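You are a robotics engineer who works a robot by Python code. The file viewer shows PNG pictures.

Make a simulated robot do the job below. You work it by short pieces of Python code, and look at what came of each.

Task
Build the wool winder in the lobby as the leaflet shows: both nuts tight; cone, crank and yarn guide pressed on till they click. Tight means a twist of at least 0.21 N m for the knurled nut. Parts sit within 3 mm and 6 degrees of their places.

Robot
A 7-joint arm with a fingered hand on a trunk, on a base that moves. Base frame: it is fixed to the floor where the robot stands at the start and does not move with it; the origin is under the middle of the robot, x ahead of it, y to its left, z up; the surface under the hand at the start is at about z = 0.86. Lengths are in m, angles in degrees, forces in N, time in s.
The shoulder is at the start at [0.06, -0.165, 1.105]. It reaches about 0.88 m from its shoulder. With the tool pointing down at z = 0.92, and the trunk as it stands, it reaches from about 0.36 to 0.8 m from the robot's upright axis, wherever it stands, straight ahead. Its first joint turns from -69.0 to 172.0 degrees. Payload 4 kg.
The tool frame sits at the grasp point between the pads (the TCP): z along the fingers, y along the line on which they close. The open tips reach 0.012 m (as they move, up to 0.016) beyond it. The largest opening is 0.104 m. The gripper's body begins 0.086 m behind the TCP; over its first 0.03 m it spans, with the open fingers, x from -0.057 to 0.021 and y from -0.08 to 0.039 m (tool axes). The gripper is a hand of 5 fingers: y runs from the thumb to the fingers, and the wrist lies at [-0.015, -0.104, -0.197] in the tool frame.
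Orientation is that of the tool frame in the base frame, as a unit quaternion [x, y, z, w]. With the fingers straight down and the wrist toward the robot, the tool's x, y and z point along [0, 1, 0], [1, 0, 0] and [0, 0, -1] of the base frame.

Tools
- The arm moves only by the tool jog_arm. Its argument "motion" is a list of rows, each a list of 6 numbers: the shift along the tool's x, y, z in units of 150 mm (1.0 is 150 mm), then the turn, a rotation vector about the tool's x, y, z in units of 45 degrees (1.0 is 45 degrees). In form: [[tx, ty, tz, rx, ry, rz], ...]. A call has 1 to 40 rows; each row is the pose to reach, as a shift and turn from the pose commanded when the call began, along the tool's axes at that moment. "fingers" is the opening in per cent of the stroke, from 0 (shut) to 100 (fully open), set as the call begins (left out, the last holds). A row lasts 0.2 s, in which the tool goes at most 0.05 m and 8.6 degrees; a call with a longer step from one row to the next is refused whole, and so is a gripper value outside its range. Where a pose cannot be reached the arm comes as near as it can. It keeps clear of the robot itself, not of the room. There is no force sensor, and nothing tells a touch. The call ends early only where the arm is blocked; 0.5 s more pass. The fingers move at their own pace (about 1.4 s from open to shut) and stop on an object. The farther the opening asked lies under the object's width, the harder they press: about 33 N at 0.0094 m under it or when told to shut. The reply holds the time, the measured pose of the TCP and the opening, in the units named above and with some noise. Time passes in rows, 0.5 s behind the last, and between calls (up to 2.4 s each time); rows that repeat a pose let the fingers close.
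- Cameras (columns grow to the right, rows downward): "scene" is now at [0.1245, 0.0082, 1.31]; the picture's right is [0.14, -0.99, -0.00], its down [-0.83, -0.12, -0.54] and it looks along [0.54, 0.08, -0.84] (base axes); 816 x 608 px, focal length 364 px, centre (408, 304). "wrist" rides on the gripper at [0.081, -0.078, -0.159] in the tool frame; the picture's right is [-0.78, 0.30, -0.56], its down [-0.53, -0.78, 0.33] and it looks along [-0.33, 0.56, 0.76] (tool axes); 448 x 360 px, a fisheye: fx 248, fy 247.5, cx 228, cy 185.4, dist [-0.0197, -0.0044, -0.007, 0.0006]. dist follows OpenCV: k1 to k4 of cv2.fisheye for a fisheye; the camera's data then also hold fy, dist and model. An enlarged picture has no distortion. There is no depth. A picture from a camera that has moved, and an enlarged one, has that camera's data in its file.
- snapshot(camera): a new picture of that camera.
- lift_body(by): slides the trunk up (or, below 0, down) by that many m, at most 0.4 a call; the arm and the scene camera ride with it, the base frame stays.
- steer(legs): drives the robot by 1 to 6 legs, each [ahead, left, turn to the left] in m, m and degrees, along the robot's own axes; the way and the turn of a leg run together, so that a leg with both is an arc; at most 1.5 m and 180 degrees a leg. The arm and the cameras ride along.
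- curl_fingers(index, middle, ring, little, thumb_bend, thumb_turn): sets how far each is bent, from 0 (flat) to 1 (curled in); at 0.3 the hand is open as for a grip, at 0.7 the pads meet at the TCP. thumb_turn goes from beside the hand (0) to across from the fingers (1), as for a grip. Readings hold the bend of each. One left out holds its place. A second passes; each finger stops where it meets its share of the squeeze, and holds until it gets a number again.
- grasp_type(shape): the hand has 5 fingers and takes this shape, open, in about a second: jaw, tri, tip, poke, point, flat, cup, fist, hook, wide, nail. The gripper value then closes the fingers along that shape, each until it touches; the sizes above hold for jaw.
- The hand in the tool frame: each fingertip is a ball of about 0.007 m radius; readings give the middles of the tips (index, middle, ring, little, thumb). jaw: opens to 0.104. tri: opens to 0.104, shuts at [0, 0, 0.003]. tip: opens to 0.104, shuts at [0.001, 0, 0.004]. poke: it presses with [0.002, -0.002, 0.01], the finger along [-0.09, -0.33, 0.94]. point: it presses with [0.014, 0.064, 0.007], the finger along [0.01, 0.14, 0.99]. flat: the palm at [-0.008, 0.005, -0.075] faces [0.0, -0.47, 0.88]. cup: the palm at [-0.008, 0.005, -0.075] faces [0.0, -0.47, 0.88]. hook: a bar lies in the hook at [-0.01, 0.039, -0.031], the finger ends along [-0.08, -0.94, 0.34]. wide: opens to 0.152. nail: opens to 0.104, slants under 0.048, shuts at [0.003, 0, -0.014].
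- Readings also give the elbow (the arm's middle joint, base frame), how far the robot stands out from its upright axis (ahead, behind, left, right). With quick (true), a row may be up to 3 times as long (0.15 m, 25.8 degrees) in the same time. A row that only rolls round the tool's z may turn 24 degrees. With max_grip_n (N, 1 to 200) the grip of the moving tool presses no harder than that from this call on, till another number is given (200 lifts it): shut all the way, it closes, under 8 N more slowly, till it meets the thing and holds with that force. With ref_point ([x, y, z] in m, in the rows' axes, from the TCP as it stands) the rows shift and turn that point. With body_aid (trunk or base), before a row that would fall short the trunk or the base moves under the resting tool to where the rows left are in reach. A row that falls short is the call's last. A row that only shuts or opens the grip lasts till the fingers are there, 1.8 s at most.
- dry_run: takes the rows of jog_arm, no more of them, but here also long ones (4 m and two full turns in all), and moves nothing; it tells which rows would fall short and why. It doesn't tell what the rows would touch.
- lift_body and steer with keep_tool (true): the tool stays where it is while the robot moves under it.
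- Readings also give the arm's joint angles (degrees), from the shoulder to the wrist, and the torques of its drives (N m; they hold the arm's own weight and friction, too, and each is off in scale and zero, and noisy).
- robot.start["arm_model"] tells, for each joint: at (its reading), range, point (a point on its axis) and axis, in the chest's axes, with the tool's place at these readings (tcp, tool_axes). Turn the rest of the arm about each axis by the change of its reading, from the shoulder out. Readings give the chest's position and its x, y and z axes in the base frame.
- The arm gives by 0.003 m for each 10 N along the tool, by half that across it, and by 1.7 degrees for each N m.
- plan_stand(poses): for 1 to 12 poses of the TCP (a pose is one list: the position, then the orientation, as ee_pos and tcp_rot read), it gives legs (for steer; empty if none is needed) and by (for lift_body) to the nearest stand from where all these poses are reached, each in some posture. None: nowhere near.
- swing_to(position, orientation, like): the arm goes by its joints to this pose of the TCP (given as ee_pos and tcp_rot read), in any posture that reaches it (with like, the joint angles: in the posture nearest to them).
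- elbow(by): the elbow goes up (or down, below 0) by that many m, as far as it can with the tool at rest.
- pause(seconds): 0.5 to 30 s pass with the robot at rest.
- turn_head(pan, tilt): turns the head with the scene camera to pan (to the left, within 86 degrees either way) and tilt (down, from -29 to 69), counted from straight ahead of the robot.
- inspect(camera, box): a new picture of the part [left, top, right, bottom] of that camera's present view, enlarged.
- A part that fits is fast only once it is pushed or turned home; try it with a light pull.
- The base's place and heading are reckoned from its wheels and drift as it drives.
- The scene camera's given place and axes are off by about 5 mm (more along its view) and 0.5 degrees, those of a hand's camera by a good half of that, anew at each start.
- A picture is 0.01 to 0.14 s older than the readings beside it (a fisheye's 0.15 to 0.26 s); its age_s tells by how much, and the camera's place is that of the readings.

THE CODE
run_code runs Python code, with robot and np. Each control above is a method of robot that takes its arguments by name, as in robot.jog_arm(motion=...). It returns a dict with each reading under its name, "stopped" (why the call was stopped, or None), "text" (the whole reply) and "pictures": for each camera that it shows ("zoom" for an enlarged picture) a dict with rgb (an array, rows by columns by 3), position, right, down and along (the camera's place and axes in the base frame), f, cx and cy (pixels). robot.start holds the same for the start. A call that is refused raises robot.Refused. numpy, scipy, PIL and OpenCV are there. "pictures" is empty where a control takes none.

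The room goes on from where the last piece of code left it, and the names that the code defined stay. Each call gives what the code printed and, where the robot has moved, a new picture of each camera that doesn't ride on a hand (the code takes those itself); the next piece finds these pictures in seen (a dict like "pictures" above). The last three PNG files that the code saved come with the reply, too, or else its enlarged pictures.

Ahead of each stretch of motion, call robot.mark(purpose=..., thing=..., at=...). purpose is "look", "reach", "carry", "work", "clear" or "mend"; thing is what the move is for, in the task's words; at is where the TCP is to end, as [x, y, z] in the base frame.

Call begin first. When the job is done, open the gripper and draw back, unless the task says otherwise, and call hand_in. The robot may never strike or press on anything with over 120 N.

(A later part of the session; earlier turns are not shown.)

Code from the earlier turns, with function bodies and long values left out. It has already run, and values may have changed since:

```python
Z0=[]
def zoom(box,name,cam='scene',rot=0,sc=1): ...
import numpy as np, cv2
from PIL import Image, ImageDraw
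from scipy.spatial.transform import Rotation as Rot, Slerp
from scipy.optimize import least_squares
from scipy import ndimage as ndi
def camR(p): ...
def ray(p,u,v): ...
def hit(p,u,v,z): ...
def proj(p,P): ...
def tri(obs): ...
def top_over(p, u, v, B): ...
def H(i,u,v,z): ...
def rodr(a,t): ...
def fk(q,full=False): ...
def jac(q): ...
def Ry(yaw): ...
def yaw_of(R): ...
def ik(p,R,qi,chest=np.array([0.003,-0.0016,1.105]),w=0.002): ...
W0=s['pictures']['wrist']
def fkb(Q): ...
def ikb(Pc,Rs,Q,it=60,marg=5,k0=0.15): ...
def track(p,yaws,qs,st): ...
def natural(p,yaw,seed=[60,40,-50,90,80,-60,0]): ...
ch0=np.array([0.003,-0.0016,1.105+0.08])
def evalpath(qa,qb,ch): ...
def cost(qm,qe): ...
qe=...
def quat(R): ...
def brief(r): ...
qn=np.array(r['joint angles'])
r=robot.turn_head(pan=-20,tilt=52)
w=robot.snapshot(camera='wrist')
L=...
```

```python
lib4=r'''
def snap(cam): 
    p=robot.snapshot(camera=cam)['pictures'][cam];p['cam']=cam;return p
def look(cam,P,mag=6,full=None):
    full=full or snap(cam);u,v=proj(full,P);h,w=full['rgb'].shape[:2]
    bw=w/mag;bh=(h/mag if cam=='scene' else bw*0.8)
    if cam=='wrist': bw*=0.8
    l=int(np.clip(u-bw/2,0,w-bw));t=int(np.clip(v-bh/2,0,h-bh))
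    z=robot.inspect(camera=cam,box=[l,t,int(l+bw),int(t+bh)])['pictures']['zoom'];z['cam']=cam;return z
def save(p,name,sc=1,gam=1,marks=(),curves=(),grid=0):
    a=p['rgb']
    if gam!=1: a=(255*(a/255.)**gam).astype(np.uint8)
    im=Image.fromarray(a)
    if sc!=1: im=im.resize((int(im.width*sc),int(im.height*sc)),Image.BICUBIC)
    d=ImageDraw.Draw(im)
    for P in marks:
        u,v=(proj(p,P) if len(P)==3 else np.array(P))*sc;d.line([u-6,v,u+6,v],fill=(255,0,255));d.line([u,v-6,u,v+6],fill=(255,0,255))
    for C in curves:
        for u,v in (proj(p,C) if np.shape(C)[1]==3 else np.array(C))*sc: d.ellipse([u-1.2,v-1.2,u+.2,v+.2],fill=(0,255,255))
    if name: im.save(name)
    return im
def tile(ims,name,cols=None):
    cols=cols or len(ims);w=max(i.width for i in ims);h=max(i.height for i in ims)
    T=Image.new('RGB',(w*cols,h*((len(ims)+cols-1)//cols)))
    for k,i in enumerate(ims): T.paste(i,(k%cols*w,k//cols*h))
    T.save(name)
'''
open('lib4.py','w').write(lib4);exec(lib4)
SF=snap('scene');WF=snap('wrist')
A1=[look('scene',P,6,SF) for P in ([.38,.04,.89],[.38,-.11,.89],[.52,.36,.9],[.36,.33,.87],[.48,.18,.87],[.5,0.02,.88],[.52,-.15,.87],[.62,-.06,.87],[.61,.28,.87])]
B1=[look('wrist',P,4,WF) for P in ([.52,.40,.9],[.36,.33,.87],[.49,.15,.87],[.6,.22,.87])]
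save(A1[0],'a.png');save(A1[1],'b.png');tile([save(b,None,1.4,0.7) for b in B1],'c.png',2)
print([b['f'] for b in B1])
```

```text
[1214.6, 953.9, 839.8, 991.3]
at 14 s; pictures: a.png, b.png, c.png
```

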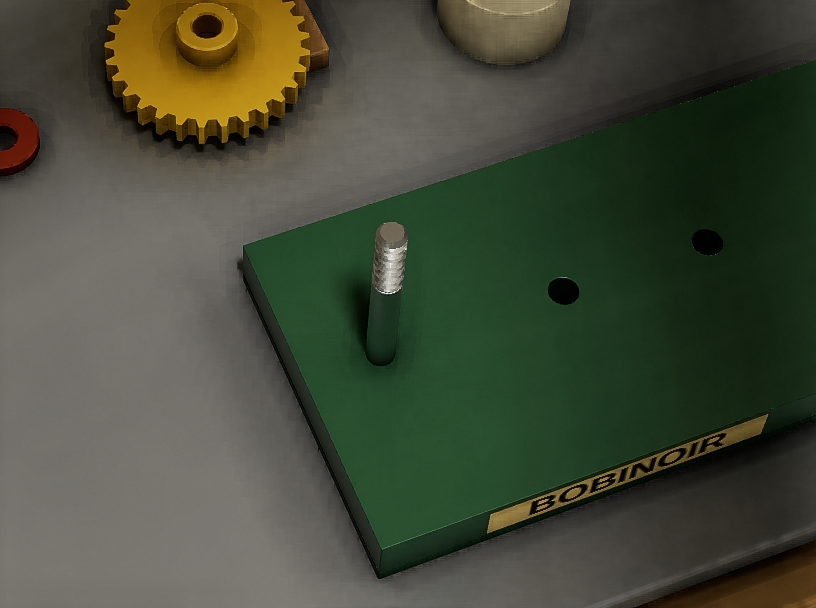

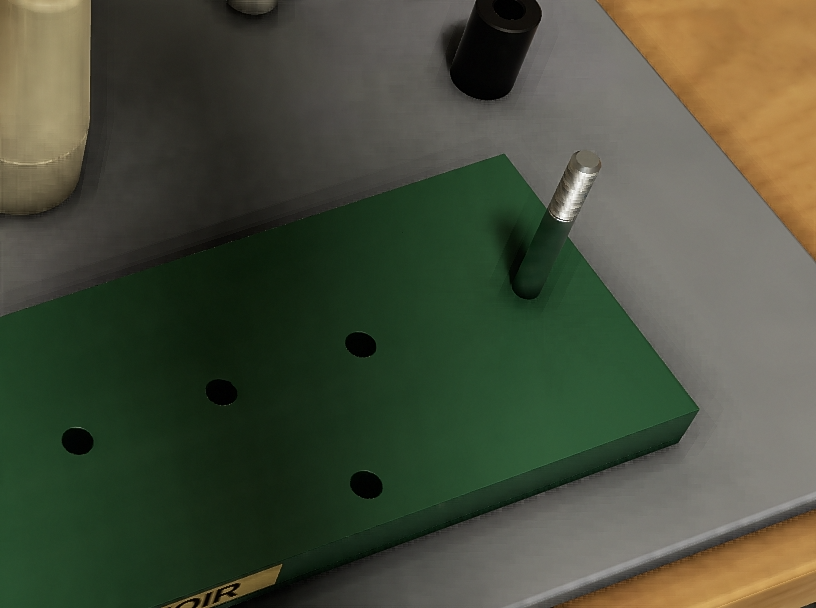

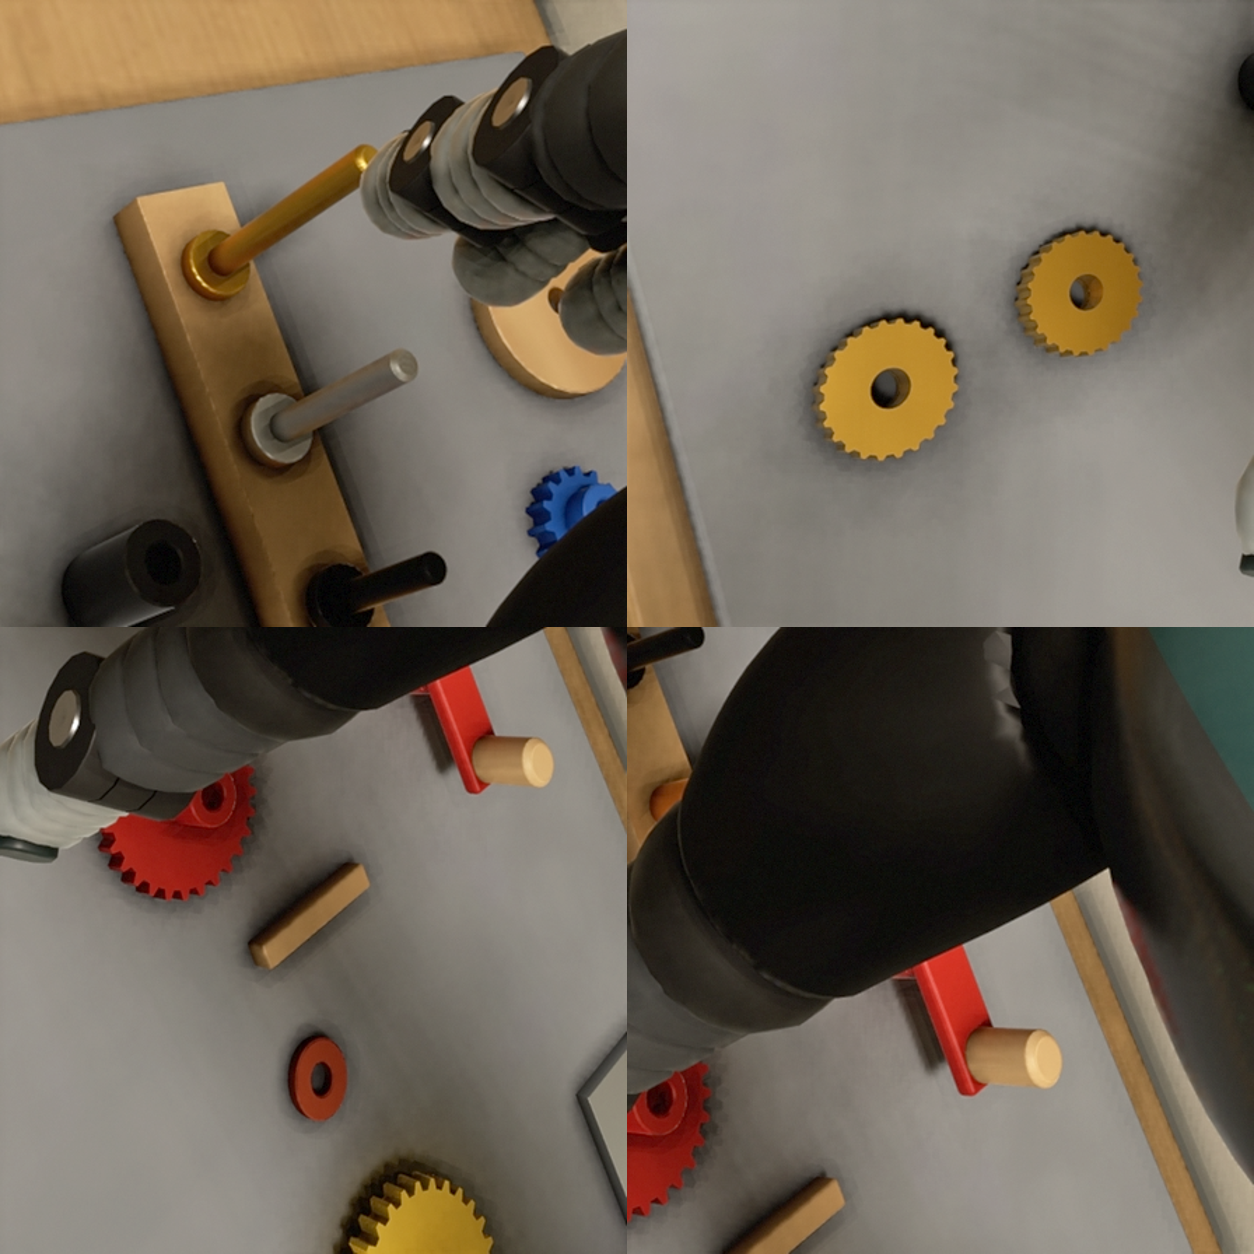

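```python
lib5=r'''
def prep(p,s=1.0):
    k='_g%g'%s
    if k not in p:
        a=(p['rgb']/255.)**0.6
        p[k]=(ndi.gaussian_filter(a,(s,s,0),order=(0,1,0)),ndi.gaussian_filter(a,(s,s,0),order=(1,0,0)))
    return p[k]
def gsamp(p,uv,n,s=1.0):
    gx,gy=prep(p,s);c=[uv[...,1]-.5,uv[...,0]-.5]
    g=np.stack([ndi.map_coordinates(gx[...,k],c,order=1,cval=0)*n[...,0]+ndi.map_coordinates(gy[...,k],c,order=1,cval=0)*n[...,1] for k in range(3)],-1)
    return np.linalg.norm(g,axis=-1)
def circ(C,r,A=None,ax=None):
    A=np.radians(np.arange(0,360,6) if A is None else np.asarray(A))
    e1,e2=np.array([1.,0,0]),np.array([0,1.,0])
    if ax is not None:
        ax=np.asarray(ax)/np.linalg.norm(ax);e1=e1-ax*(e1@ax);e1/=np.linalg.norm(e1);e2=np.cross(ax,e1)
    return np.asarray(C)+r*(np.cos(A)[:,None]*e1+np.sin(A)[:,None]*e2)
def cnorm(p,C,r,A=None,ax=None):
    A=np.arange(0,360,6) if A is None else np.asarray(A)
    uv=proj(p,circ(C,r,A,ax));t=proj(p,circ(C,r,A+.5,ax))-uv;t/=np.linalg.norm(t,axis=1)[:,None]
    return uv,np.c_[t[:,1],-t[:,0]]
def edges(p,uv,n,band):
    s=np.arange(-band,band+.01,.25);g=gsamp(p,uv[:,None]+s[None,:,None]*n[:,None],n[:,None])
    k=(g*np.exp(-.5*(s/band)**2)).argmax(1);gi=g[np.arange(len(k)),k]
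    # climb to the true local maximum
    for _ in range(6):
        i=np.arange(len(k));kp=np.minimum(k+1,len(s)-1);km=np.maximum(k-1,0)
        k=np.where(g[i,kp]>g[i,k],kp,np.where(g[i,km]>g[i,k],km,k))
    ok=(k>0)&(k<len(s)-1)&(gi>0.003)
    return uv+s[k][:,None]*n,ok,gi
def fitcirc(p,C,r,search=0,band=3,A=None,fixr=False,ax=None,fixed_cap=0.05):
    C=np.array(C,float)
    if search:
        uv,n=cnorm(p,C,r,A,ax);o=np.arange(-search,search+1.);O=np.stack(np.meshgrid(o,o),-1).reshape(-1,2)
        sc=np.sqrt(np.minimum(gsamp(p,uv[None]+O[:,None],n[None],1.5),fixed_cap)).mean(1)
        C=hit(p,*(proj(p,C)+O[sc.argmax()]),C[2])
    for it in range(4):
        uv,n=cnorm(p,C,r,A,ax);E,ok,g=edges(p,uv,n,band if it<2 else max(1.5,band*.6))
        if ok.sum()<8: return None
        f=lambda x:((proj(p,circ([x[0],x[1],C[2]],r if fixr else x[2],A,ax))-E)*n).sum(1)[ok]
        s=least_squares(f,[C[0],C[1]]+([] if fixr else [r]),loss='cauchy',f_scale=.5,x_scale=1e-3)
        C[:2]=s.x[:2];r=r if fixr else s.x[2]
    return dict(C=C,r=r,uv=proj(p,C),q=(np.abs(s.fun)<.7).sum()/len(ok),E=E[ok])
def crop(p,uv,half=40,sc=2.5,pts=(),txt='',gam=.7):
    u0,v0=int(uv[0]-half),int(uv[1]-half)
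    im=Image.fromarray((255*(p['rgb']/255.)**gam).astype(np.uint8)).crop((u0,v0,u0+2*half,v0+2*half)).resize((int(2*half*sc),)*2,Image.BICUBIC)
    d=ImageDraw.Draw(im)
    for u,v in (np.array(pts).reshape(-1,2)-[u0,v0])*sc: d.point([u-.5,v-.5],fill=(0,255,255));d.point([u+.5,v-.5],fill=(0,255,255))
    d.text((2,2),txt,fill=(255,255,255));return im
'''
open('lib5.py','w').write(lib5);exec(lib5)
zb=.8775
F={}
for n,i,u,v,z,rr in [('h1',7,423,282,zb,.0044),('h2',7,621,302,zb,.0044),('h3',8,284,293,zb,.0044),('hg',8,184,447,zb,.0044),
  ('disc',0,511,160,.868,.0044),('blue',0,675,205,.876,.0043),('wash1',1,254,248,.864,.0044),('wash2',3,568,240,.864,.0044),('red',3,156,194,.888,.0043),('yellow',4,220,292,.886,.0043),('white',6,330,236,.869,.0044),('slvR',6,599,378,.892,.0046),('slvL',2,262,98,.892,.0046),('nut1',2,292,334,.873,.0045),('nut2',2,230,475,.873,.0045),('pl1',5,100,170,.865,.0048),('pl2',5,260,183,.865,.0048),('pl3',5,391,195,.865,.0048),('pl4',5,524,206,.865,.0048),('pl5',5,688,220,.865,.0048),('sL',7,179,111,.935,.003),('sR',8,627,182,.935,.003)]:
    F[n]=[H(i,u,v,z),rr]
for z in Z0: z['cam']='scene';z['pre']=True
OBS=[];ims=[]
def collect(pics,names,search=25,tag='',minq=.45,cor=lambda p:p):
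    out=[];ims=[]
    for n in names:
        C,rr=F[n];best=None
        for p in pics:
            pc=cor(p);uv=proj(pc,C);h,w=p['rgb'].shape[:2];m=min(uv[0],uv[1],w-uv[0],h-uv[1])
            if m>22 and (C-pc['position'])@pc['along']>0 and (best is None or m>best[0]): best=(m,p,pc)
        if best is None: continue
        p,pc=best[1:];f=fitcirc(pc,C,rr,search)
        if f is None: continue
        hf=int(max(30,1.8*np.ptp(f['E'],axis=0).max()/2))
        ims.append(crop(p,f['uv'],hf,80/hf,f['E'],'%s %s r%.2f q%.2f'%(tag,n,f['r']*1e3,f['q'])))
        if f['q']>minq: out.append((n,p,f['uv']))
    return out,ims
o0,i0=collect(Z0,F,4,'Z0');o1,i1=collect(A1,F,25,'A1');o2,i2=collect(B1,F,22,'B1')
tile(i0+i1+i2,'a.png',8)
```

```text
at 14 s; pictures: a.png
```

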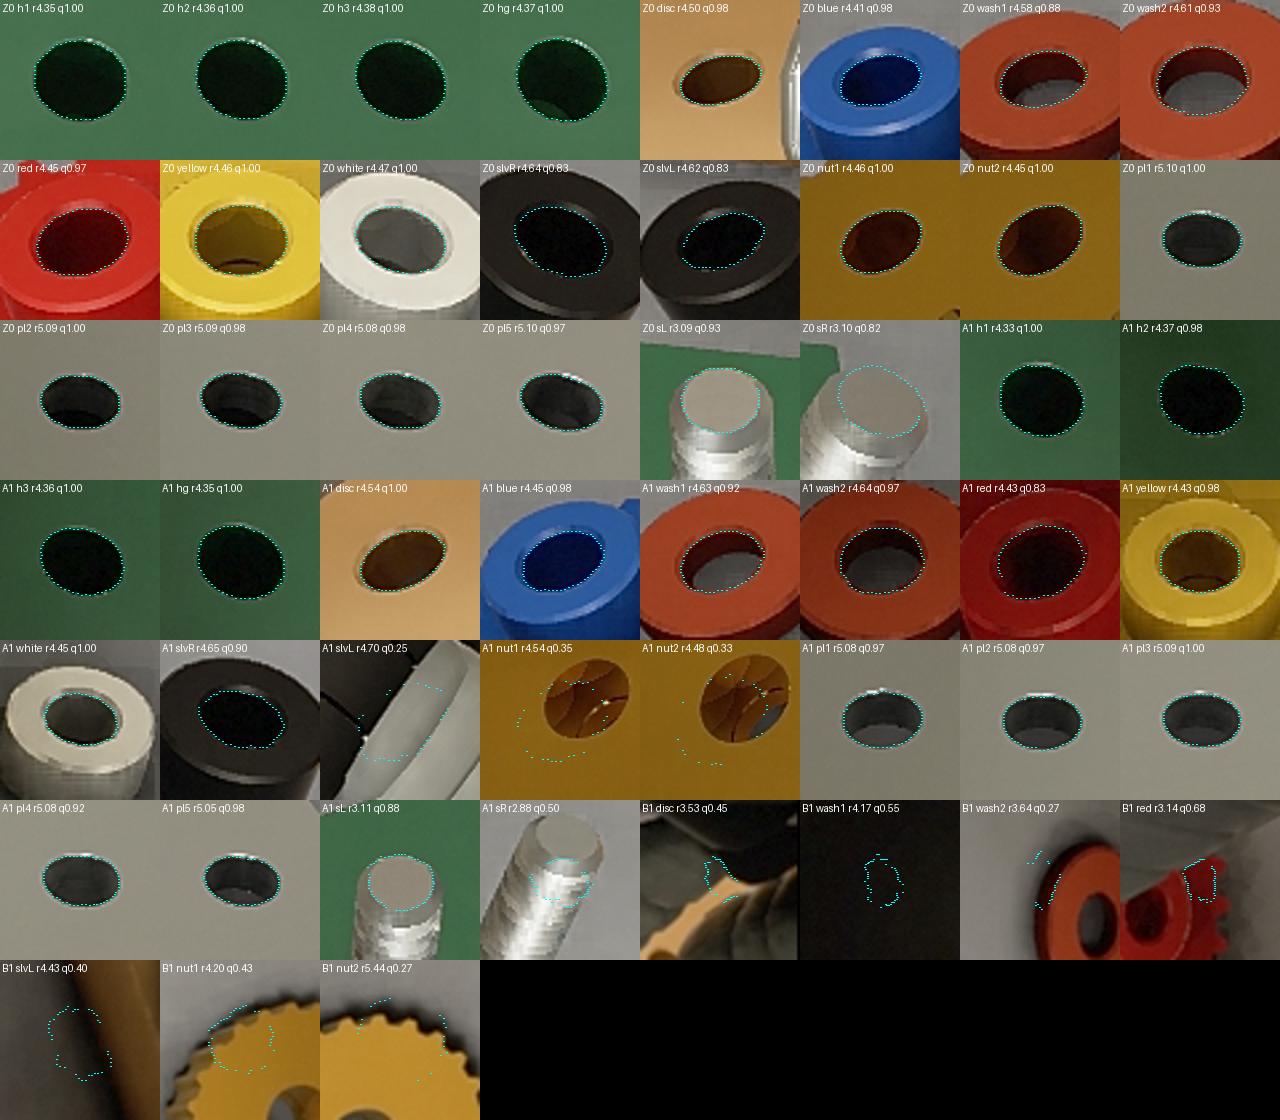

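```python
lib6=r'''
CAL={'scene':np.zeros(6),'wrist':np.zeros(6),'pre':np.zeros(3)}
def cor(p,cal=None,extra=None):
    cal=cal or CAL;R=camR(p);x=cal[p['cam']]+(0 if extra is None else extra)
    pos=np.array(p['position'])+R@x[:3];R=R@Rot.from_rotvec(x[3:]).as_matrix()
    if p.get('pre'):
        a=cal['pre'];Z=Rot.from_rotvec([0,0,a[2]]).as_matrix();pos=Z@pos+[a[0],a[1],0];R=Z@R
    if 'rgb' in p and cal is CAL and extra is None and p['rgb'] is not None: pass
    q=dict(p);q.update(position=pos,right=R[:,0],down=R[:,1],along=R[:,2],raw=p);return q
def key(p): return (p['cam'],)+tuple(np.round(p['position'],4))+tuple(np.round(p['along'],4))
def BA(OBS,F,verbose=True,sp=2.5e-4,sr=5e-4,extra_res=None):
    names=sorted({o[0] for o in OBS});keys=sorted({key(o[1]) for o in OBS})
    ni={n:i for i,n in enumerate(names)};ki={k:i for i,k in enumerate(keys)}
    N=len(OBS);Rn=np.array([camR(o[1]) for o in OBS]);Pn=np.array([o[1]['position'] for o in OBS])
    D=np.array([camR(o[1]).T@ray(o[1],*o[2]) for o in OBS]);sig=np.array([np.hypot(.45/o[1]['f'],1.5e-4) for o in OBS])
    isw=np.array([o[1]['cam']=='wrist' for o in OBS]);pre=np.array([bool(o[1].get('pre')) for o in OBS])
    kk=np.array([ki[key(o[1])] for o in OBS]);nn=np.array([ni[o[0]] for o in OBS])
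    E1=np.cross(D,[0,1,0]);E1/=np.linalg.norm(E1,axis=1)[:,None];E2=np.cross(D,E1)
    X0=np.array([F[n][0] for n in names])
    def un(x): return x[:6],x[6:12],x[12:15],x[15:15+6*len(keys)].reshape(-1,6),x[15+6*len(keys):].reshape(-1,3)
    def f(x):
        s,w,a,K,X=un(x);m=np.where(isw[:,None],w,s)+K[kk]
        pos=Pn+np.einsum('nij,nj->ni',Rn,m[:,:3]);R=Rn@Rot.from_rotvec(m[:,3:]).as_matrix()
        Z=Rot.from_rotvec([0,0,a[2]]).as_matrix()
        pos=np.where(pre[:,None],pos@Z.T+[a[0],a[1],0],pos);R=np.where(pre[:,None,None],Z@R,R)
        c=np.einsum('nji,nj->ni',R,X[nn]-pos);c/=np.linalg.norm(c,axis=1)[:,None]
        r=np.c_[(c*E1).sum(1),(c*E2).sum(1)]/sig[:,None]
        r=r/np.sqrt(np.sqrt(1+(r/2)**2))
        ex=extra_res({n:X[i] for n,i in ni.items()}) if extra_res else []
        return np.r_[r.ravel(),s[:3]/.005,s[3:]/.009,w[:3]/.003,w[3:]/.005,a/[.02,.02,.03],(K/([sp]*3+[sr]*3)).ravel(),((X-X0)/.03).ravel(),ex]
    x0=np.r_[CAL['scene'],CAL['wrist'],CAL['pre'],np.zeros(6*len(keys)),X0.ravel()]
    S=least_squares(f,x0,x_scale=1e-3,method='lm',max_nfev=40*len(x0))
    s,w,a,K,X=un(S.x);sd=np.sqrt(np.diag(np.linalg.inv(S.jac.T@S.jac)));ss,sw,sa,_,sX=un(sd)
    CAL.update(scene=s.copy(),wrist=w.copy(),pre=a.copy())
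    for n in names: F[n][0]=X[ni[n]].copy()
    r=S.fun[:2*N].reshape(-1,2)
    print('rms',np.sqrt((r**2).mean()).round(2),'scene',(s*1e3).round(1),'+-',(ss*1e3).round(1),'\n wrist',(w*1e3).round(1),'+-',(sw*1e3).round(1),'pre',(a*1e3).round(1),'pose rms',(np.sqrt((K**2).mean(0))*1e3).round(2))
    for i in np.where(np.abs(r).max(1)>2.5)[0]: print('  outlier',i,OBS[i][0],OBS[i][1]['cam'],r[i].round(1))
    if verbose:
        for n in names: print('  %7s'%n,X[ni[n]].round(4),(sX[ni[n]]*1e3).round(1),(nn==ni[n]).sum())
    return {k:K[i] for k,i in ki.items()}
def addobs(n,p,u,v,search=5,r=None):
    pc=cor(p);f=fitcirc(pc,hit(pc,u,v,F[n][0][2]),r or F[n][1],search)
    hf=int(max(12,.9*np.ptp(f['E'],axis=0).max()))
    IMS.append(crop(p,f['uv'],hf,80/hf,f['E'],'%s r%.2f q%.2f'%(n,f['r']*1e3,f['q'])));OBS.append((n,p,f['uv']))
'''
open('lib6.py','w').write(lib6);exec(lib6)
OBS=o0+[o for o in o1 if o[0] not in('sR',)];IMS=[]
W0['cam']='wrist';W0['pre']=True
F['steel']=[np.array([.5205,.397,.933]),.003];F['black']=[np.array([.521,.35,.916]),.003];F['knob']=[np.array([.594,.19,.91]),.0055]
addobs('steel',Z0[0],274,270);addobs('black',Z0[0],473,334);addobs('knob',Z0[1],532,149)
addobs('steel',B1[0],402/1.4,366/1.4);addobs('black',B1[0],434/1.4,567/1.4);addobs('slvL',B1[0],165/1.4,563/1.4)
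addobs('nut2',B1[1],263/1.4,387/1.4);addobs('nut1',B1[1],459/1.4,291/1.4);addobs('wash2',B1[2],321/1.4,450/1.4);addobs('knob',B1[2],538/1.4,135/1.4)
for n in('nut1','nut2'):
    u,v=proj(A1[3],F[n][0])+[26,-26];addobs(n,A1[3],u,v,12)
for n,u,v in [('h1',276,609),('h2',318,627),('h3',358,642),('hg',325,671),('yellow',267,473),('wash2',204,444),('wash1',140,285),('disc',91,201),('white',435,533),('pl1',333,384),('pl2',374,410),('pl3',406,430),('pl4',437,448)]:
    OBS.append((n,W0,np.array([u/2+.25,v/2+.25])))
tile(IMS,'a.png',6)
_=BA(OBS,F)
```

```text
rms 0.52 scene [ 5.7  0.7  2.3 -6.  -3.1 -0.4] +- [1.1 2.  2.2 2.5 2.8 3.7] 
 wrist [-1.4 -0.9 -0.5  2.5 -4.4  3.9] +- [1.8 1.6 2.  3.6 3.3 3.4] pre [-1.7 -1.3 -0.3] pose rms [0.02 0.02 0.04 0.08 0.04 0.03]
  outlier 40 steel scene [-0.2  4.3]
    black [0.5066 0.335  0.9206] [2.2 1.8 2.9] 2
     blue [0.6058 0.3314 0.8802] [2.8 2.1 3.2] 2
     disc [0.6292 0.396  0.8711] [3.1 2.4 3.2] 3
       h1 [ 0.3702 -0.0057  0.8818] [1.6 1.4 3.5] 3
       h2 [ 0.3711 -0.05    0.8818] [1.7 1.6 3.6] 3
       h3 [ 0.3722 -0.0944  0.8815] [1.8 1.9 3.7] 3
       hg [ 0.3313 -0.0731  0.8817] [1.6 1.7 3.7] 3
     knob [0.5795 0.1812 0.9186] [2.5 1.7 3. ] 2
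     nut1 [0.3762 0.3202 0.8802] [1.5 1.4 3. ] 3
     nut2 [0.3266 0.3169 0.8803] [1.3 1.3 2.9] 3
      pl1 [0.6112 0.0357 0.8687] [2.9 2.  3.5] 3
      pl2 [ 0.612  -0.0187  0.8687] [3.  2.2 3.6] 3
      pl3 [ 0.6127 -0.0631  0.8686] [3.1 2.3 3.7] 3
      pl4 [ 0.6135 -0.1075  0.8685] [3.2 2.5 3.8] 3
      pl5 [ 0.6149 -0.1621  0.8679] [3.4 2.9 4. ] 2
      red [0.4642 0.2236 0.8899] [1.8 1.4 3. ] 2
       sL [0.369  0.0485 0.9414] [1.4 1.2 3.1] 2
       sR [ 0.3777 -0.1515  0.9343] [16.   9.8 23.5] 1
     slvL [0.452  0.3565 0.8969] [2.  1.7 3. ] 2
     slvR [ 0.4605 -0.1927  0.8946] [2.6 2.8 4. ] 2
    steel [0.5053 0.3802 0.9371] [2.3 1.9 2.9] 2
    wash1 [0.5831 0.2741 0.8683] [2.6 1.9 3.2] 3
    wash2 [0.4814 0.1229 0.8685] [1.9 1.4 3.2] 4
    white [ 0.5176 -0.1397  0.871 ] [2.7 2.5 3.8] 3
   yellow [0.4848 0.0572 0.8893] [2.1 1.5 3.3] 3
at 14 s; pictures: a.png
```

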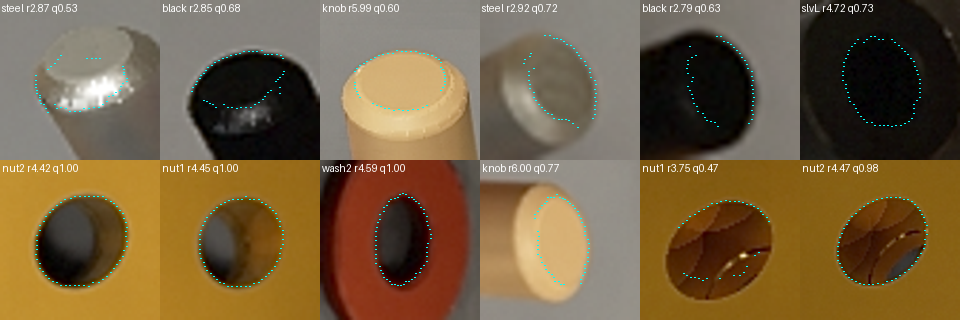

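```python
OBS=[o for i,o in enumerate(OBS) if not((o[0]=='steel' and o[1] is Z0[0]) or (o[0]=='nut1' and o[1] is A1[3]))]
lib7=r'''
ST={'r':None,'cmd':None};LOG=[]
def pose(r=None):
    r=r or ST['r'];return np.array(r['ee_pos']),Rot.from_quat(r['tcp_rot']).as_matrix()
def took(r,show=True):
    ST['r']=r;LOG.append({k:v for k,v in r.items() if k not in('pictures','text')})
    if show: brief(r)
    return r
def sync(): ST['cmd']=pose()
def asR(y): return Ry(y) if np.isscalar(y) else np.asarray(y)
def plan(wps,start=None,amax=8.0):
    # wps: (pos, yaw|R, step[, blend])
    p,R=start or ST['cmd'];P=[np.array(p)];Rs=[R];steps=[];bl=[0]
    for w in wps:
        P.append(np.array(w[0],float));Rs.append(asR(w[1]));steps.append(w[2]);bl.append(w[3] if len(w)>3 else 0)
    T=[0]
    for i in range(len(steps)):
        dR=Rot.from_matrix(Rs[i].T@Rs[i+1]).as_rotvec();ang=np.degrees(np.linalg.norm(dR))
        T.append(T[-1]+max(np.linalg.norm(P[i+1]-P[i])/steps[i],ang/amax,1 if np.linalg.norm(P[i+1]-P[i])<1e-9 else 1e-3))
    T=np.array(T);n=int(np.ceil(T[-1]-1e-6));ts=np.linspace(0,T[-1],n+1)[1:]
    sl=Slerp(T,Rot.from_matrix(Rs));PA=np.array(P)
    lin=lambda t:np.array([np.interp(t,T,PA[:,k]) for k in range(3)])
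    out=[]
    for t in ts:
        x=lin(t)
        for i in range(1,len(P)-1):
            if bl[i]>0:
                la=np.linalg.norm(P[i]-P[i-1]);lb=np.linalg.norm(P[i+1]-P[i])
                ta=T[i]-(T[i]-T[i-1])*min(.5,bl[i]/la);tb=T[i]+(T[i+1]-T[i])*min(.5,bl[i]/lb)
                if ta<t<tb:
                    s=.5*(t-ta)/(T[i]-ta) if t<T[i] else .5+.5*(t-T[i])/(tb-T[i])
                    x=(1-s)**2*lin(ta)+2*s*(1-s)*P[i]+s*s*lin(tb)
        out.append((x,sl(min(t,T[-1])).as_matrix()))
    return out
def rows_of(path):
    p,R=ST['cmd'];return [np.r_[R.T@(x-p)/.15,np.degrees(Rot.from_matrix(R.T@Q).as_rotvec())/45].tolist() for x,Q in path]
def run(path,show=True,**kw):
    while path:
        part,path=path[:40],path[40:]
        r=robot.jog_arm(motion=rows_of(part),**kw);took(r,show and not path);ST['cmd']=part[-1]
        if r['stopped']: print('STOPPED',r['text'][:600]);sync();break
    return r
def go(wps,show=True,amax=8.0,**kw): return run(plan(wps,amax=amax),show,**kw)
def dry(wps,amax=8.0): print(robot.dry_run(motion=rows_of(plan(wps,amax=amax)[:40]))['text'])
def hold(n=1,**kw): return run([ST['cmd']]*n,**kw)
def pct(g): return float(np.clip(g/0.104*100,0,100))
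def mark(purpose,thing,at): robot.mark(purpose=purpose,thing=thing,at=[round(float(a),4) for a in at])
def wpic(name='w.png'):
    w=snap('wrist');save(w,name,2,.7);return w
def lookc(cam,P,mag=6,full=None):
    full=full or snap(cam);fc=cor(full);u,v=proj(fc,P);d=ray(full,u,v)
    return look(cam,np.array(full['position'])+d*.3,mag,full)
'''
open('lib7.py','w').write(lib7);exec(lib7)
took(r);sync()
tgt=F['steel'][0]+[-0.01,-0.005,0.055]
dry([(tgt,45,.04)])
mark('reach','steel axle',tgt)
r=took(robot.grasp_type(shape='tri'));print(r['fingertips'],r['bend'])
r=go([(tgt,45,.04)],fingers=pct(.030));print(r['fingertips'],r['bend'])
WF=wpic()
```

```text
t 13.8 pos [0.3696, 0.3375, 1.0706] yaw 45.1 tilt 0.26 gap 0.1036 stop None 
   q [109.8, 23.0, -92.0, 124.6, 75.0, -65.4, 64.3] elbow [0.3409, -0.0638, 1.2929] chest [-0.0179, 0.2145, 1.1834]
every row is in reach
fingertips at the last pose, as now bent (base frame): [[0.531, 0.42, 0.989], [0.544, 0.409, 0.988], [0.556, 0.397, 0.992], [0.565, 0.385, 1.011], [0.453, 0.333, 0.99]]
t 14.7 pos [0.3695, 0.3374, 1.0706] yaw 45.1 tilt 0.26 gap 0.1021 stop None 
   q [109.8, 23.0, -92.0, 124.6, 75.0, -65.4, 64.3] elbow [0.3409, -0.0638, 1.2929] chest [-0.0179, 0.2144, 1.1834]
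[[0.0078, 0.0591, 0.0029], [-0.0091, 0.0589, 0.0037], [-0.025, -0.0074, -0.0518], [-0.0365, -0.0081, -0.0551], [0.0, -0.0593, 0.0024]] [0.31, 0.3, 0.93, 0.92, 0.3, 0.97]
t 16.1 pos [0.4924, 0.3749, 0.9921] yaw 45.1 tilt 0.26 gap 0.0326 stop None 
   q [98.8, 15.7, -99.1, 100.1, 69.8, -54.6, 48.7] elbow [0.3674, -0.024, 1.2308] chest [-0.0176, 0.2147, 1.1833]
[[0.0091, 0.0221, 0.0042], [-0.0099, 0.0224, 0.0041], [-0.0245, -0.0079, -0.0548], [-0.0377, -0.0081, -0.0621], [-0.0002, -0.0253, 0.0034]] [0.58, 0.58, 0.95, 0.96, 0.57, 1.0]
at 16 s; pictures: scene, w.png
```

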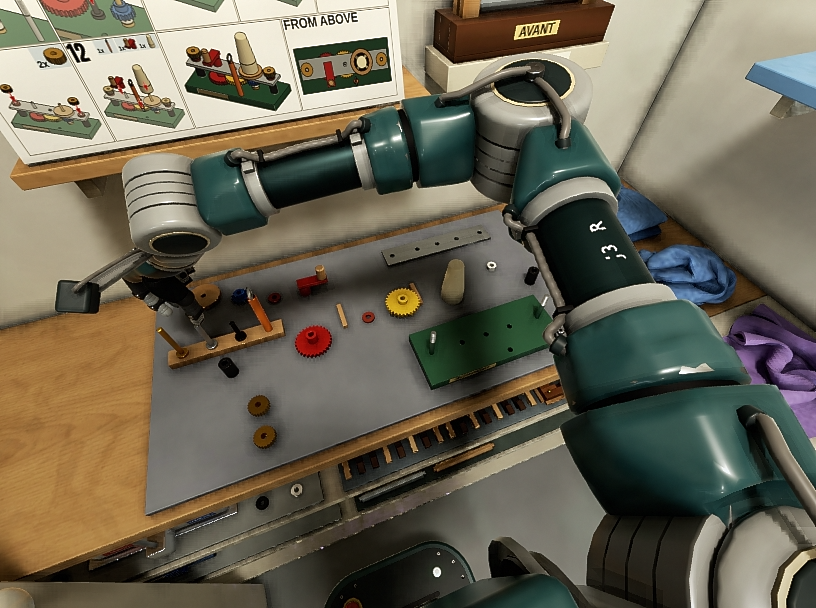

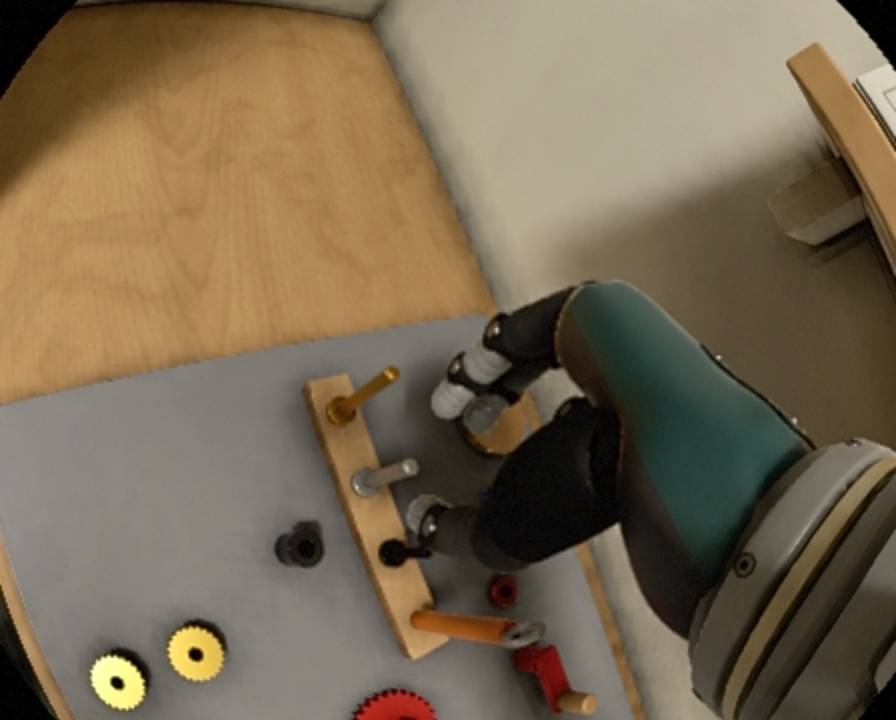

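```python
def tips(r=None):
    r=r or ST['r'];p,R=pose(r);return np.array(r['fingertips'])@R.T+p
def sphere(p,C,r):
    d=C-p['position'];return circ(C,r,None,d)
def survey(cam,names,search=10,mag=6,tag='',minq=.6,add=True):
    full=snap(cam);ims=[];res={}
    for n in names:
        z=lookc(cam,F[n][0],mag,full);o,im=collect([z],[n],search,tag,minq,cor)
        ims+=im
        if add: OBS.extend(o)
        if o: res[n]=o[0]
    return ims
F['brass']=[np.array([.505,.425,.951]),.003]
p_,R_=pose();print(R_.T@(WF['position']-p_))
ims=survey('wrist',['nut1','nut2','slvL','steel','brass','wash1','knob'],14)
tile(ims,'a.png')
zw=lookc('wrist',p_+[0,0,-.02],3);zs=lookc('scene',p_+[0,0,-.02],6)
save(cor(zw),'b.png',2,.7,curves=[sphere(cor(zw),t,.007) for t in tips()]);save(cor(zs),'c.png',1.3,.7,curves=[sphere(cor(zs),t,.007) for t in tips()])
```

```text
[ 0.0799 -0.0789 -0.158 ]
at 16 s; pictures: a.png, b.png, c.png
```

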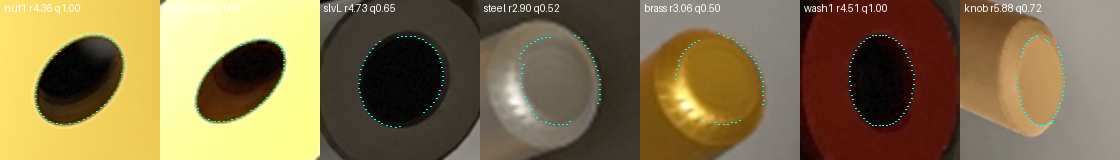

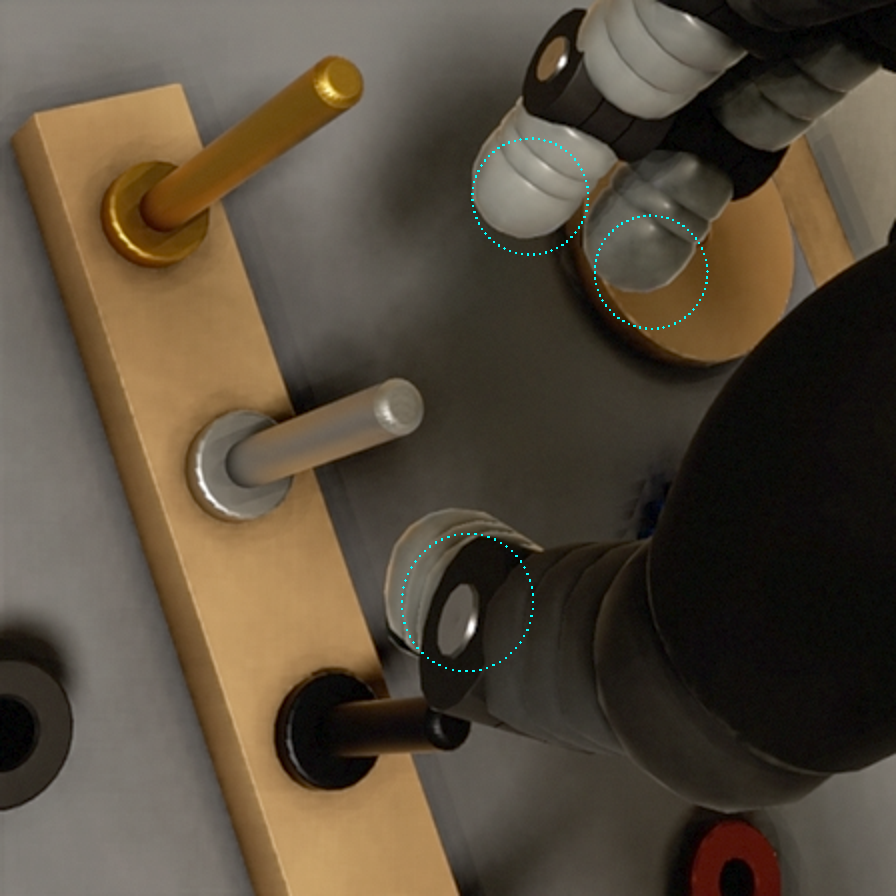

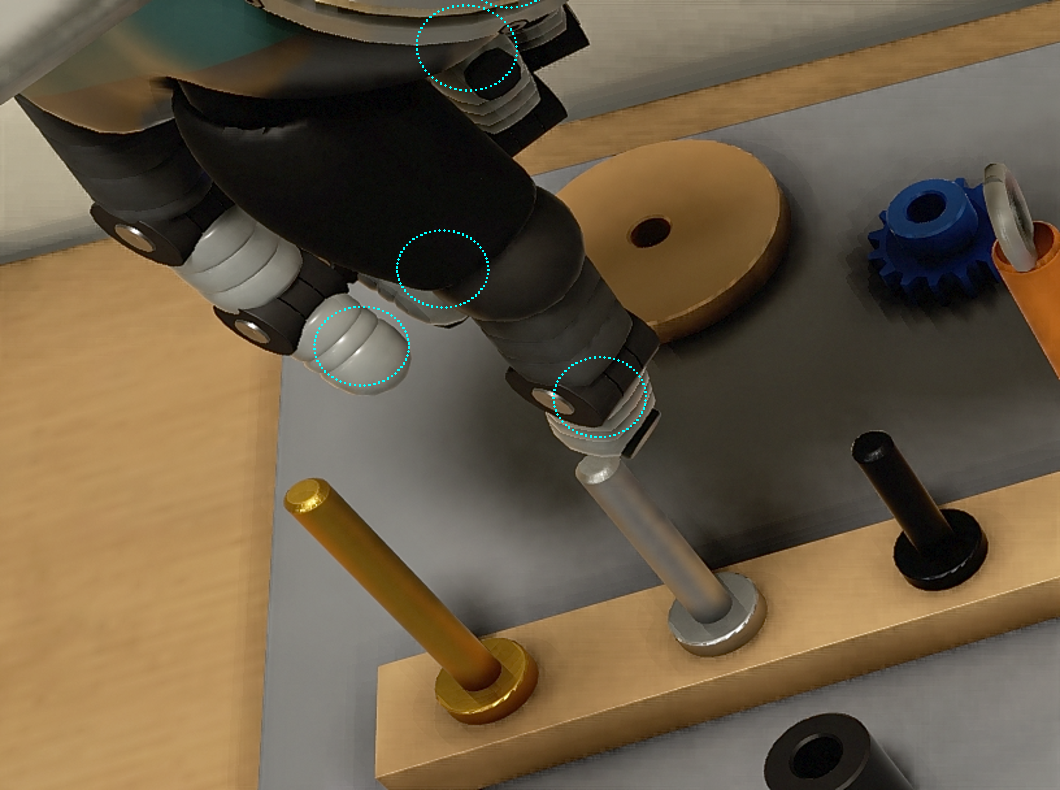

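```python
r=took(robot.pause(seconds=0.5));print(r['fingertips'],r['bend'],r['joint torques'])
w=snap('wrist');p_,R_=pose()
print(R_.T@(w['position']-p_),'\n',R_.T@camR(w))
for rr,ww in ((robot.start,W0),(LOG[0],B1[0])):
    a,b=pose(rr);print(b.T@(ww['position']-a),'\n',b.T@camR(ww))
print(w['position'],zw['position'],WF['position'],tgt)
_=BA(OBS,F,False)
zw=lookc('wrist',p_+[0,0,-.02],3);zs=lookc('scene',p_+[0,0,-.02],6)
save(cor(zw),'b.png',2,.7,curves=[sphere(cor(zw),t,.007) for t in tips()]);save(cor(zs),'c.png',1.3,.7,curves=[sphere(cor(zs),t,.007) for t in tips()])
```

```text
t 16.6 pos [0.4928, 0.375, 0.9919] yaw 45.1 tilt 0.26 gap 0.0276 stop None 
   q [98.8, 15.7, -99.1, 100.1, 69.7, -54.5, 48.7] elbow [0.3674, -0.024, 1.2308] chest [-0.0171, 0.2141, 1.1841]
[[0.0083, 0.0203, 0.0046], [-0.0089, 0.0211, 0.0045], [-0.0251, -0.0073, -0.0559], [-0.0357, -0.0082, -0.062], [0.0001, -0.0216, 0.0028]] [0.59, 0.59, 0.95, 0.96, 0.59, 1.0] [16.49, 0.28, 8.07, -1.34, -0.61, 0.35, 0.03]
[ 0.08   -0.0788 -0.158 ] 
 [[-0.7767 -0.5351 -0.3324]
 [ 0.2963 -0.7759  0.5569]
 [-0.5559  0.3341  0.7612]]
[ 0.0831 -0.0793 -0.1591] 
 [[-0.7754 -0.5348 -0.3358]
 [ 0.2961 -0.7776  0.5547]
 [-0.5577  0.3307  0.7613]]
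[ 0.0807 -0.0802 -0.1589] 
 [[-0.777  -0.5352 -0.3314]
 [ 0.2977 -0.7762  0.5558]
 [-0.5547  0.3331  0.7624]]
[0.3798 0.3756 1.1494] [0.3794 0.3754 1.1496] [0.3794 0.3754 1.1496] [0.4953 0.3752 0.9921]
rms 0.26 scene [ 5.1  1.7  2.8 -3.  -1.4 -0.9] +- [1.  1.8 2.1 2.  2.1 2.8] 
 wrist [-1.3  0.3 -1.5  1.5 -3.2  3.9] +- [1.7 1.4 2.  2.1 2.2 2.7] pre [-1.6 -0.8  0.6] pose rms [0.06 0.06 0.07 0.06 0.17 0.08]
at 17 s; pictures: scene, b.png, c.png
```

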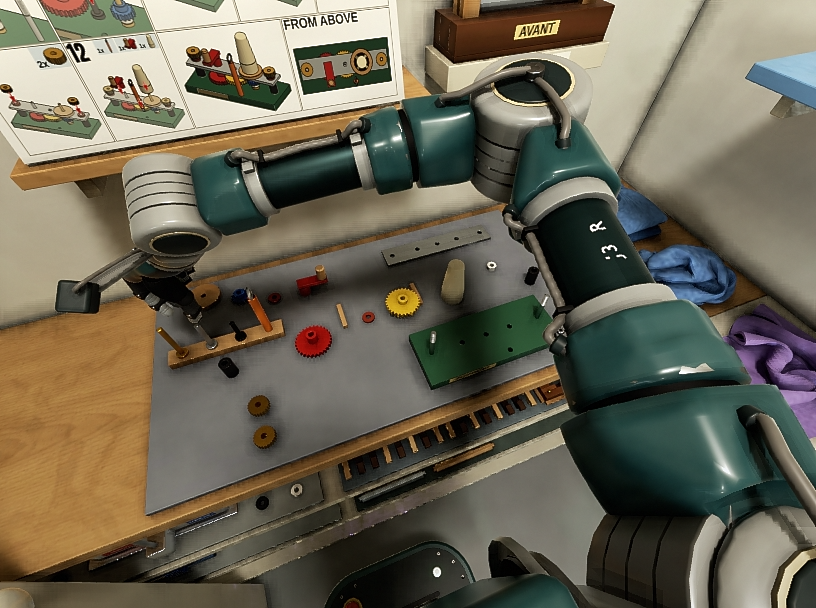

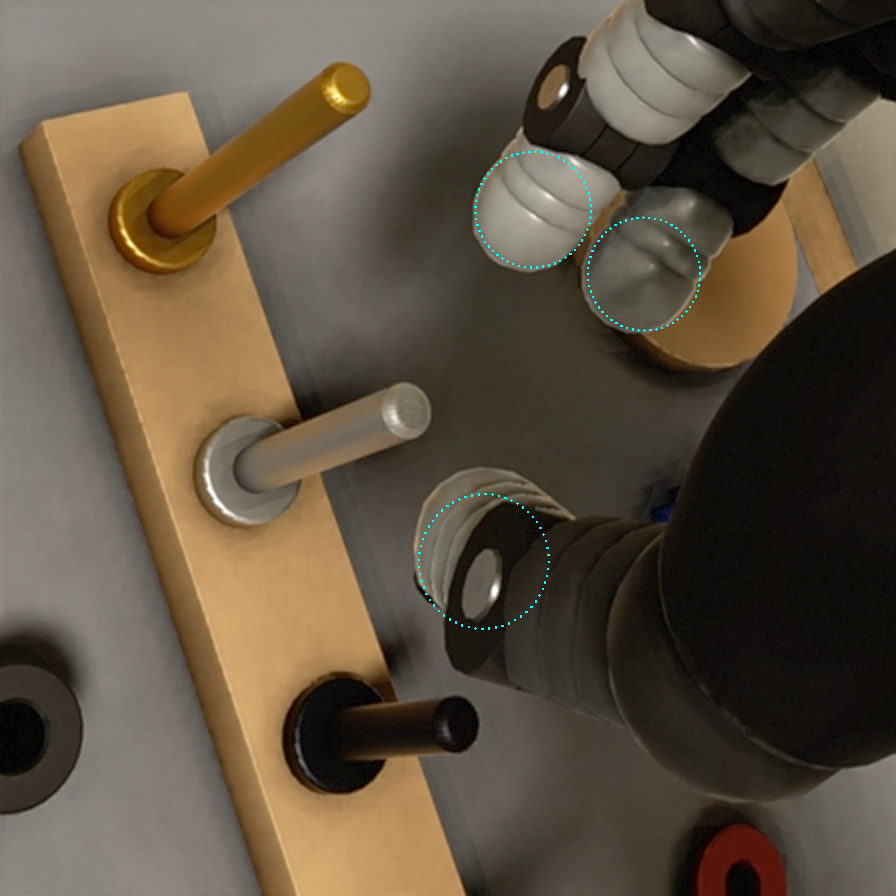

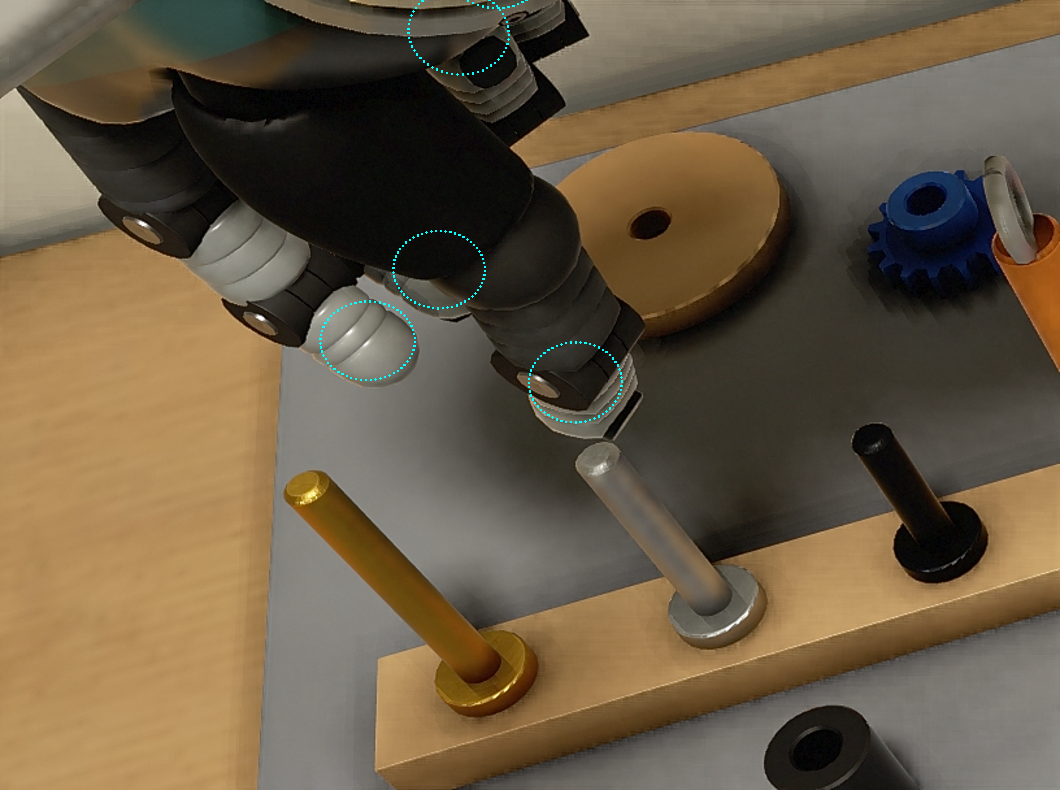

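```python
lib8=r'''
def axis_of(a,b): 
    v=np.array([a,b,1.]);return v/np.linalg.norm(v)
def elems(p,O,ax,EL):
    UV=[];N=[]
    e1=np.array([1.,0,0]);e1=e1-ax*(e1@ax);e1/=np.linalg.norm(e1);e2=np.cross(ax,e1)
    d=p['position']-O;az=np.degrees(np.arctan2(d@e2,d@e1));rho=np.hypot(d@e1,d@e2)
    for e in EL:
        if e[0]=='c':
            _,r,z,mid,half=e[:5];A=az+mid+np.linspace(-half,half,max(4,int(half/3*(e[5] if len(e)>5 else 1))),endpoint=half<180)
            uv,n=cnorm(p,O+ax*z,r,A,ax);UV.append(uv);N.append(n)
        else:
            _,r,z1,z2=e[:4];sides=e[4] if len(e)>4 else (1,-1)
            for s in sides:
                a=np.radians(az)+s*np.arccos(min(1,r/rho));o=O+r*(np.cos(a)*e1+np.sin(a)*e2)
                uv=proj(p,o+np.linspace(z1,z2,20)[:,None]*ax);t=uv[-1]-uv[0];t/=np.linalg.norm(t)
                UV.append(uv);N.append(np.tile([t[1],-t[0]],(20,1)))
    return np.concatenate(UV),np.concatenate(N)
def fitgen(pics,gen,x0,sig,bands=(6,4,2.5,2),search=0,name=None,half=None,show=True):
    x=np.array(x0,float);x0=x.copy();sig=np.array(sig,float);off=[np.zeros(2) for p in pics]
    if search:
        for k,p in enumerate(pics):
            uv,n=gen(x,k,p);o=np.arange(-search,search+1.);O=np.stack(np.meshgrid(o,o),-1).reshape(-1,2)
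            sc=np.sqrt(np.minimum(gsamp(p,uv[None]+O[:,None],n[None],1.5),.04)).mean(1)*(1-.08*(O**2).sum(1)/search**2);off[k]=O[sc.argmax()]
    for it,b in enumerate(bands):
        D=[]
        for k,p in enumerate(pics):
            uv,n=gen(x,k,p);E,ok,g=edges(p,uv+(off[k] if it==0 else 0),n,b if not(search and it==0) else 2.5);D.append((E,ok,n))
        def f(y,fs=1. if it<2 else .6):
            r=np.concatenate([((gen(y,k,p)[0]-D[k][0])*D[k][2]).sum(1)[D[k][1]] for k,p in enumerate(pics)])
            if it>0: r=np.sign(r)*fs*np.sqrt(np.log1p((r/fs)**2))
            return np.r_[r,(y-x0)/sig]
        S=least_squares(f,x,x_scale=np.minimum(sig,1e-2));x=S.x
    sd=np.sqrt(np.diag(np.linalg.inv(S.jac.T@S.jac)));ims=[];qs=[]
    for k,p in enumerate(pics):
        uv,n=gen(x,k,p);res=((uv-D[k][0])*n).sum(1);good=D[k][1]&(np.abs(res)<.8);qs.append(round(good.mean(),2))
        c=(uv.max(0)+uv.min(0))/2;hf=int(half or np.ptp(uv,axis=0).max()/2+30);sc=300/hf
        im=crop(p,c,hf,sc,uv[good]);d=ImageDraw.Draw(im)
        for u,v in (uv[~good]-np.array([int(c[0]-hf),int(c[1]-hf)]))*sc: d.ellipse([u-1.2,v-1.2,u+.2,v+.2],fill=(255,0,255))
        ims.append(im)
    if name: tile(ims,name)
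    if show: print('fit',x.round(4),'sd',(sd*1e3).round(2),'q',qs)
    return x,ims
def hand(w=None):
    w=cor(w or snap('wrist'));R=camR(w);return w['position']+R@MT,R@MR
'''
open('lib8.py','w').write(lib8);exec(lib8)
wc=cor(w);MT=camR(wc).T@(p_-wc['position']);MR=camR(wc).T@R_
print(MT,hand()[0])
ims=[];AX={}
for n,top in (('steel',.937),('brass',.951),('black',.9206)):
    C=F[n][0].copy();C[2]=.881
    pics=[cor(lookc('wrist',C+[0,0,.025],3.5)),cor(lookc('scene',C+[0,0,.025],6))]
    def gen(x,k,p): return elems(p,x[:3],axis_of(x[3],x[4]),[('l',x[5],.008,x[7]-.003),('c',x[6],0,0,110),('c',x[5]-.001,x[7],180,80),('c',x[5],0,0,70)])
    x,im=fitgen(pics,gen,[*C,0,0,.004,.0085,top-.881],[.003]*3+[.02,.02,.001,.002,.003],search=14);ims+=im;AX[n]=x
tile(ims[:2]+ims[4:],'a.png',2)
```

```text
[-0.0003  0.0344  0.1922] [0.4928 0.375  0.9919]
fit [ 0.5054  0.3786  0.8847 -0.0265 -0.0042  0.004   0.0087  0.0571] sd [0.14 0.06 0.2  4.24 1.84 0.03 0.05 0.37] q [np.float64(0.8), np.float64(0.6)]
fit [0.5052 0.4241 0.8837 0.0078 0.0082 0.0039 0.0091 0.0667] sd [0.16 0.09 0.23 4.72 2.67 0.04 0.06 0.37] q [np.float64(0.46), np.float64(0.73)]
fit [ 0.506   0.3334  0.8793 -0.0094  0.0055  0.0038  0.0085  0.0428] sd [0.15 0.06 0.21 6.12 2.6  0.04 0.07 0.33] q [np.float64(0.42), np.float64(0.67)]
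at 17 s; pictures: a.png
```

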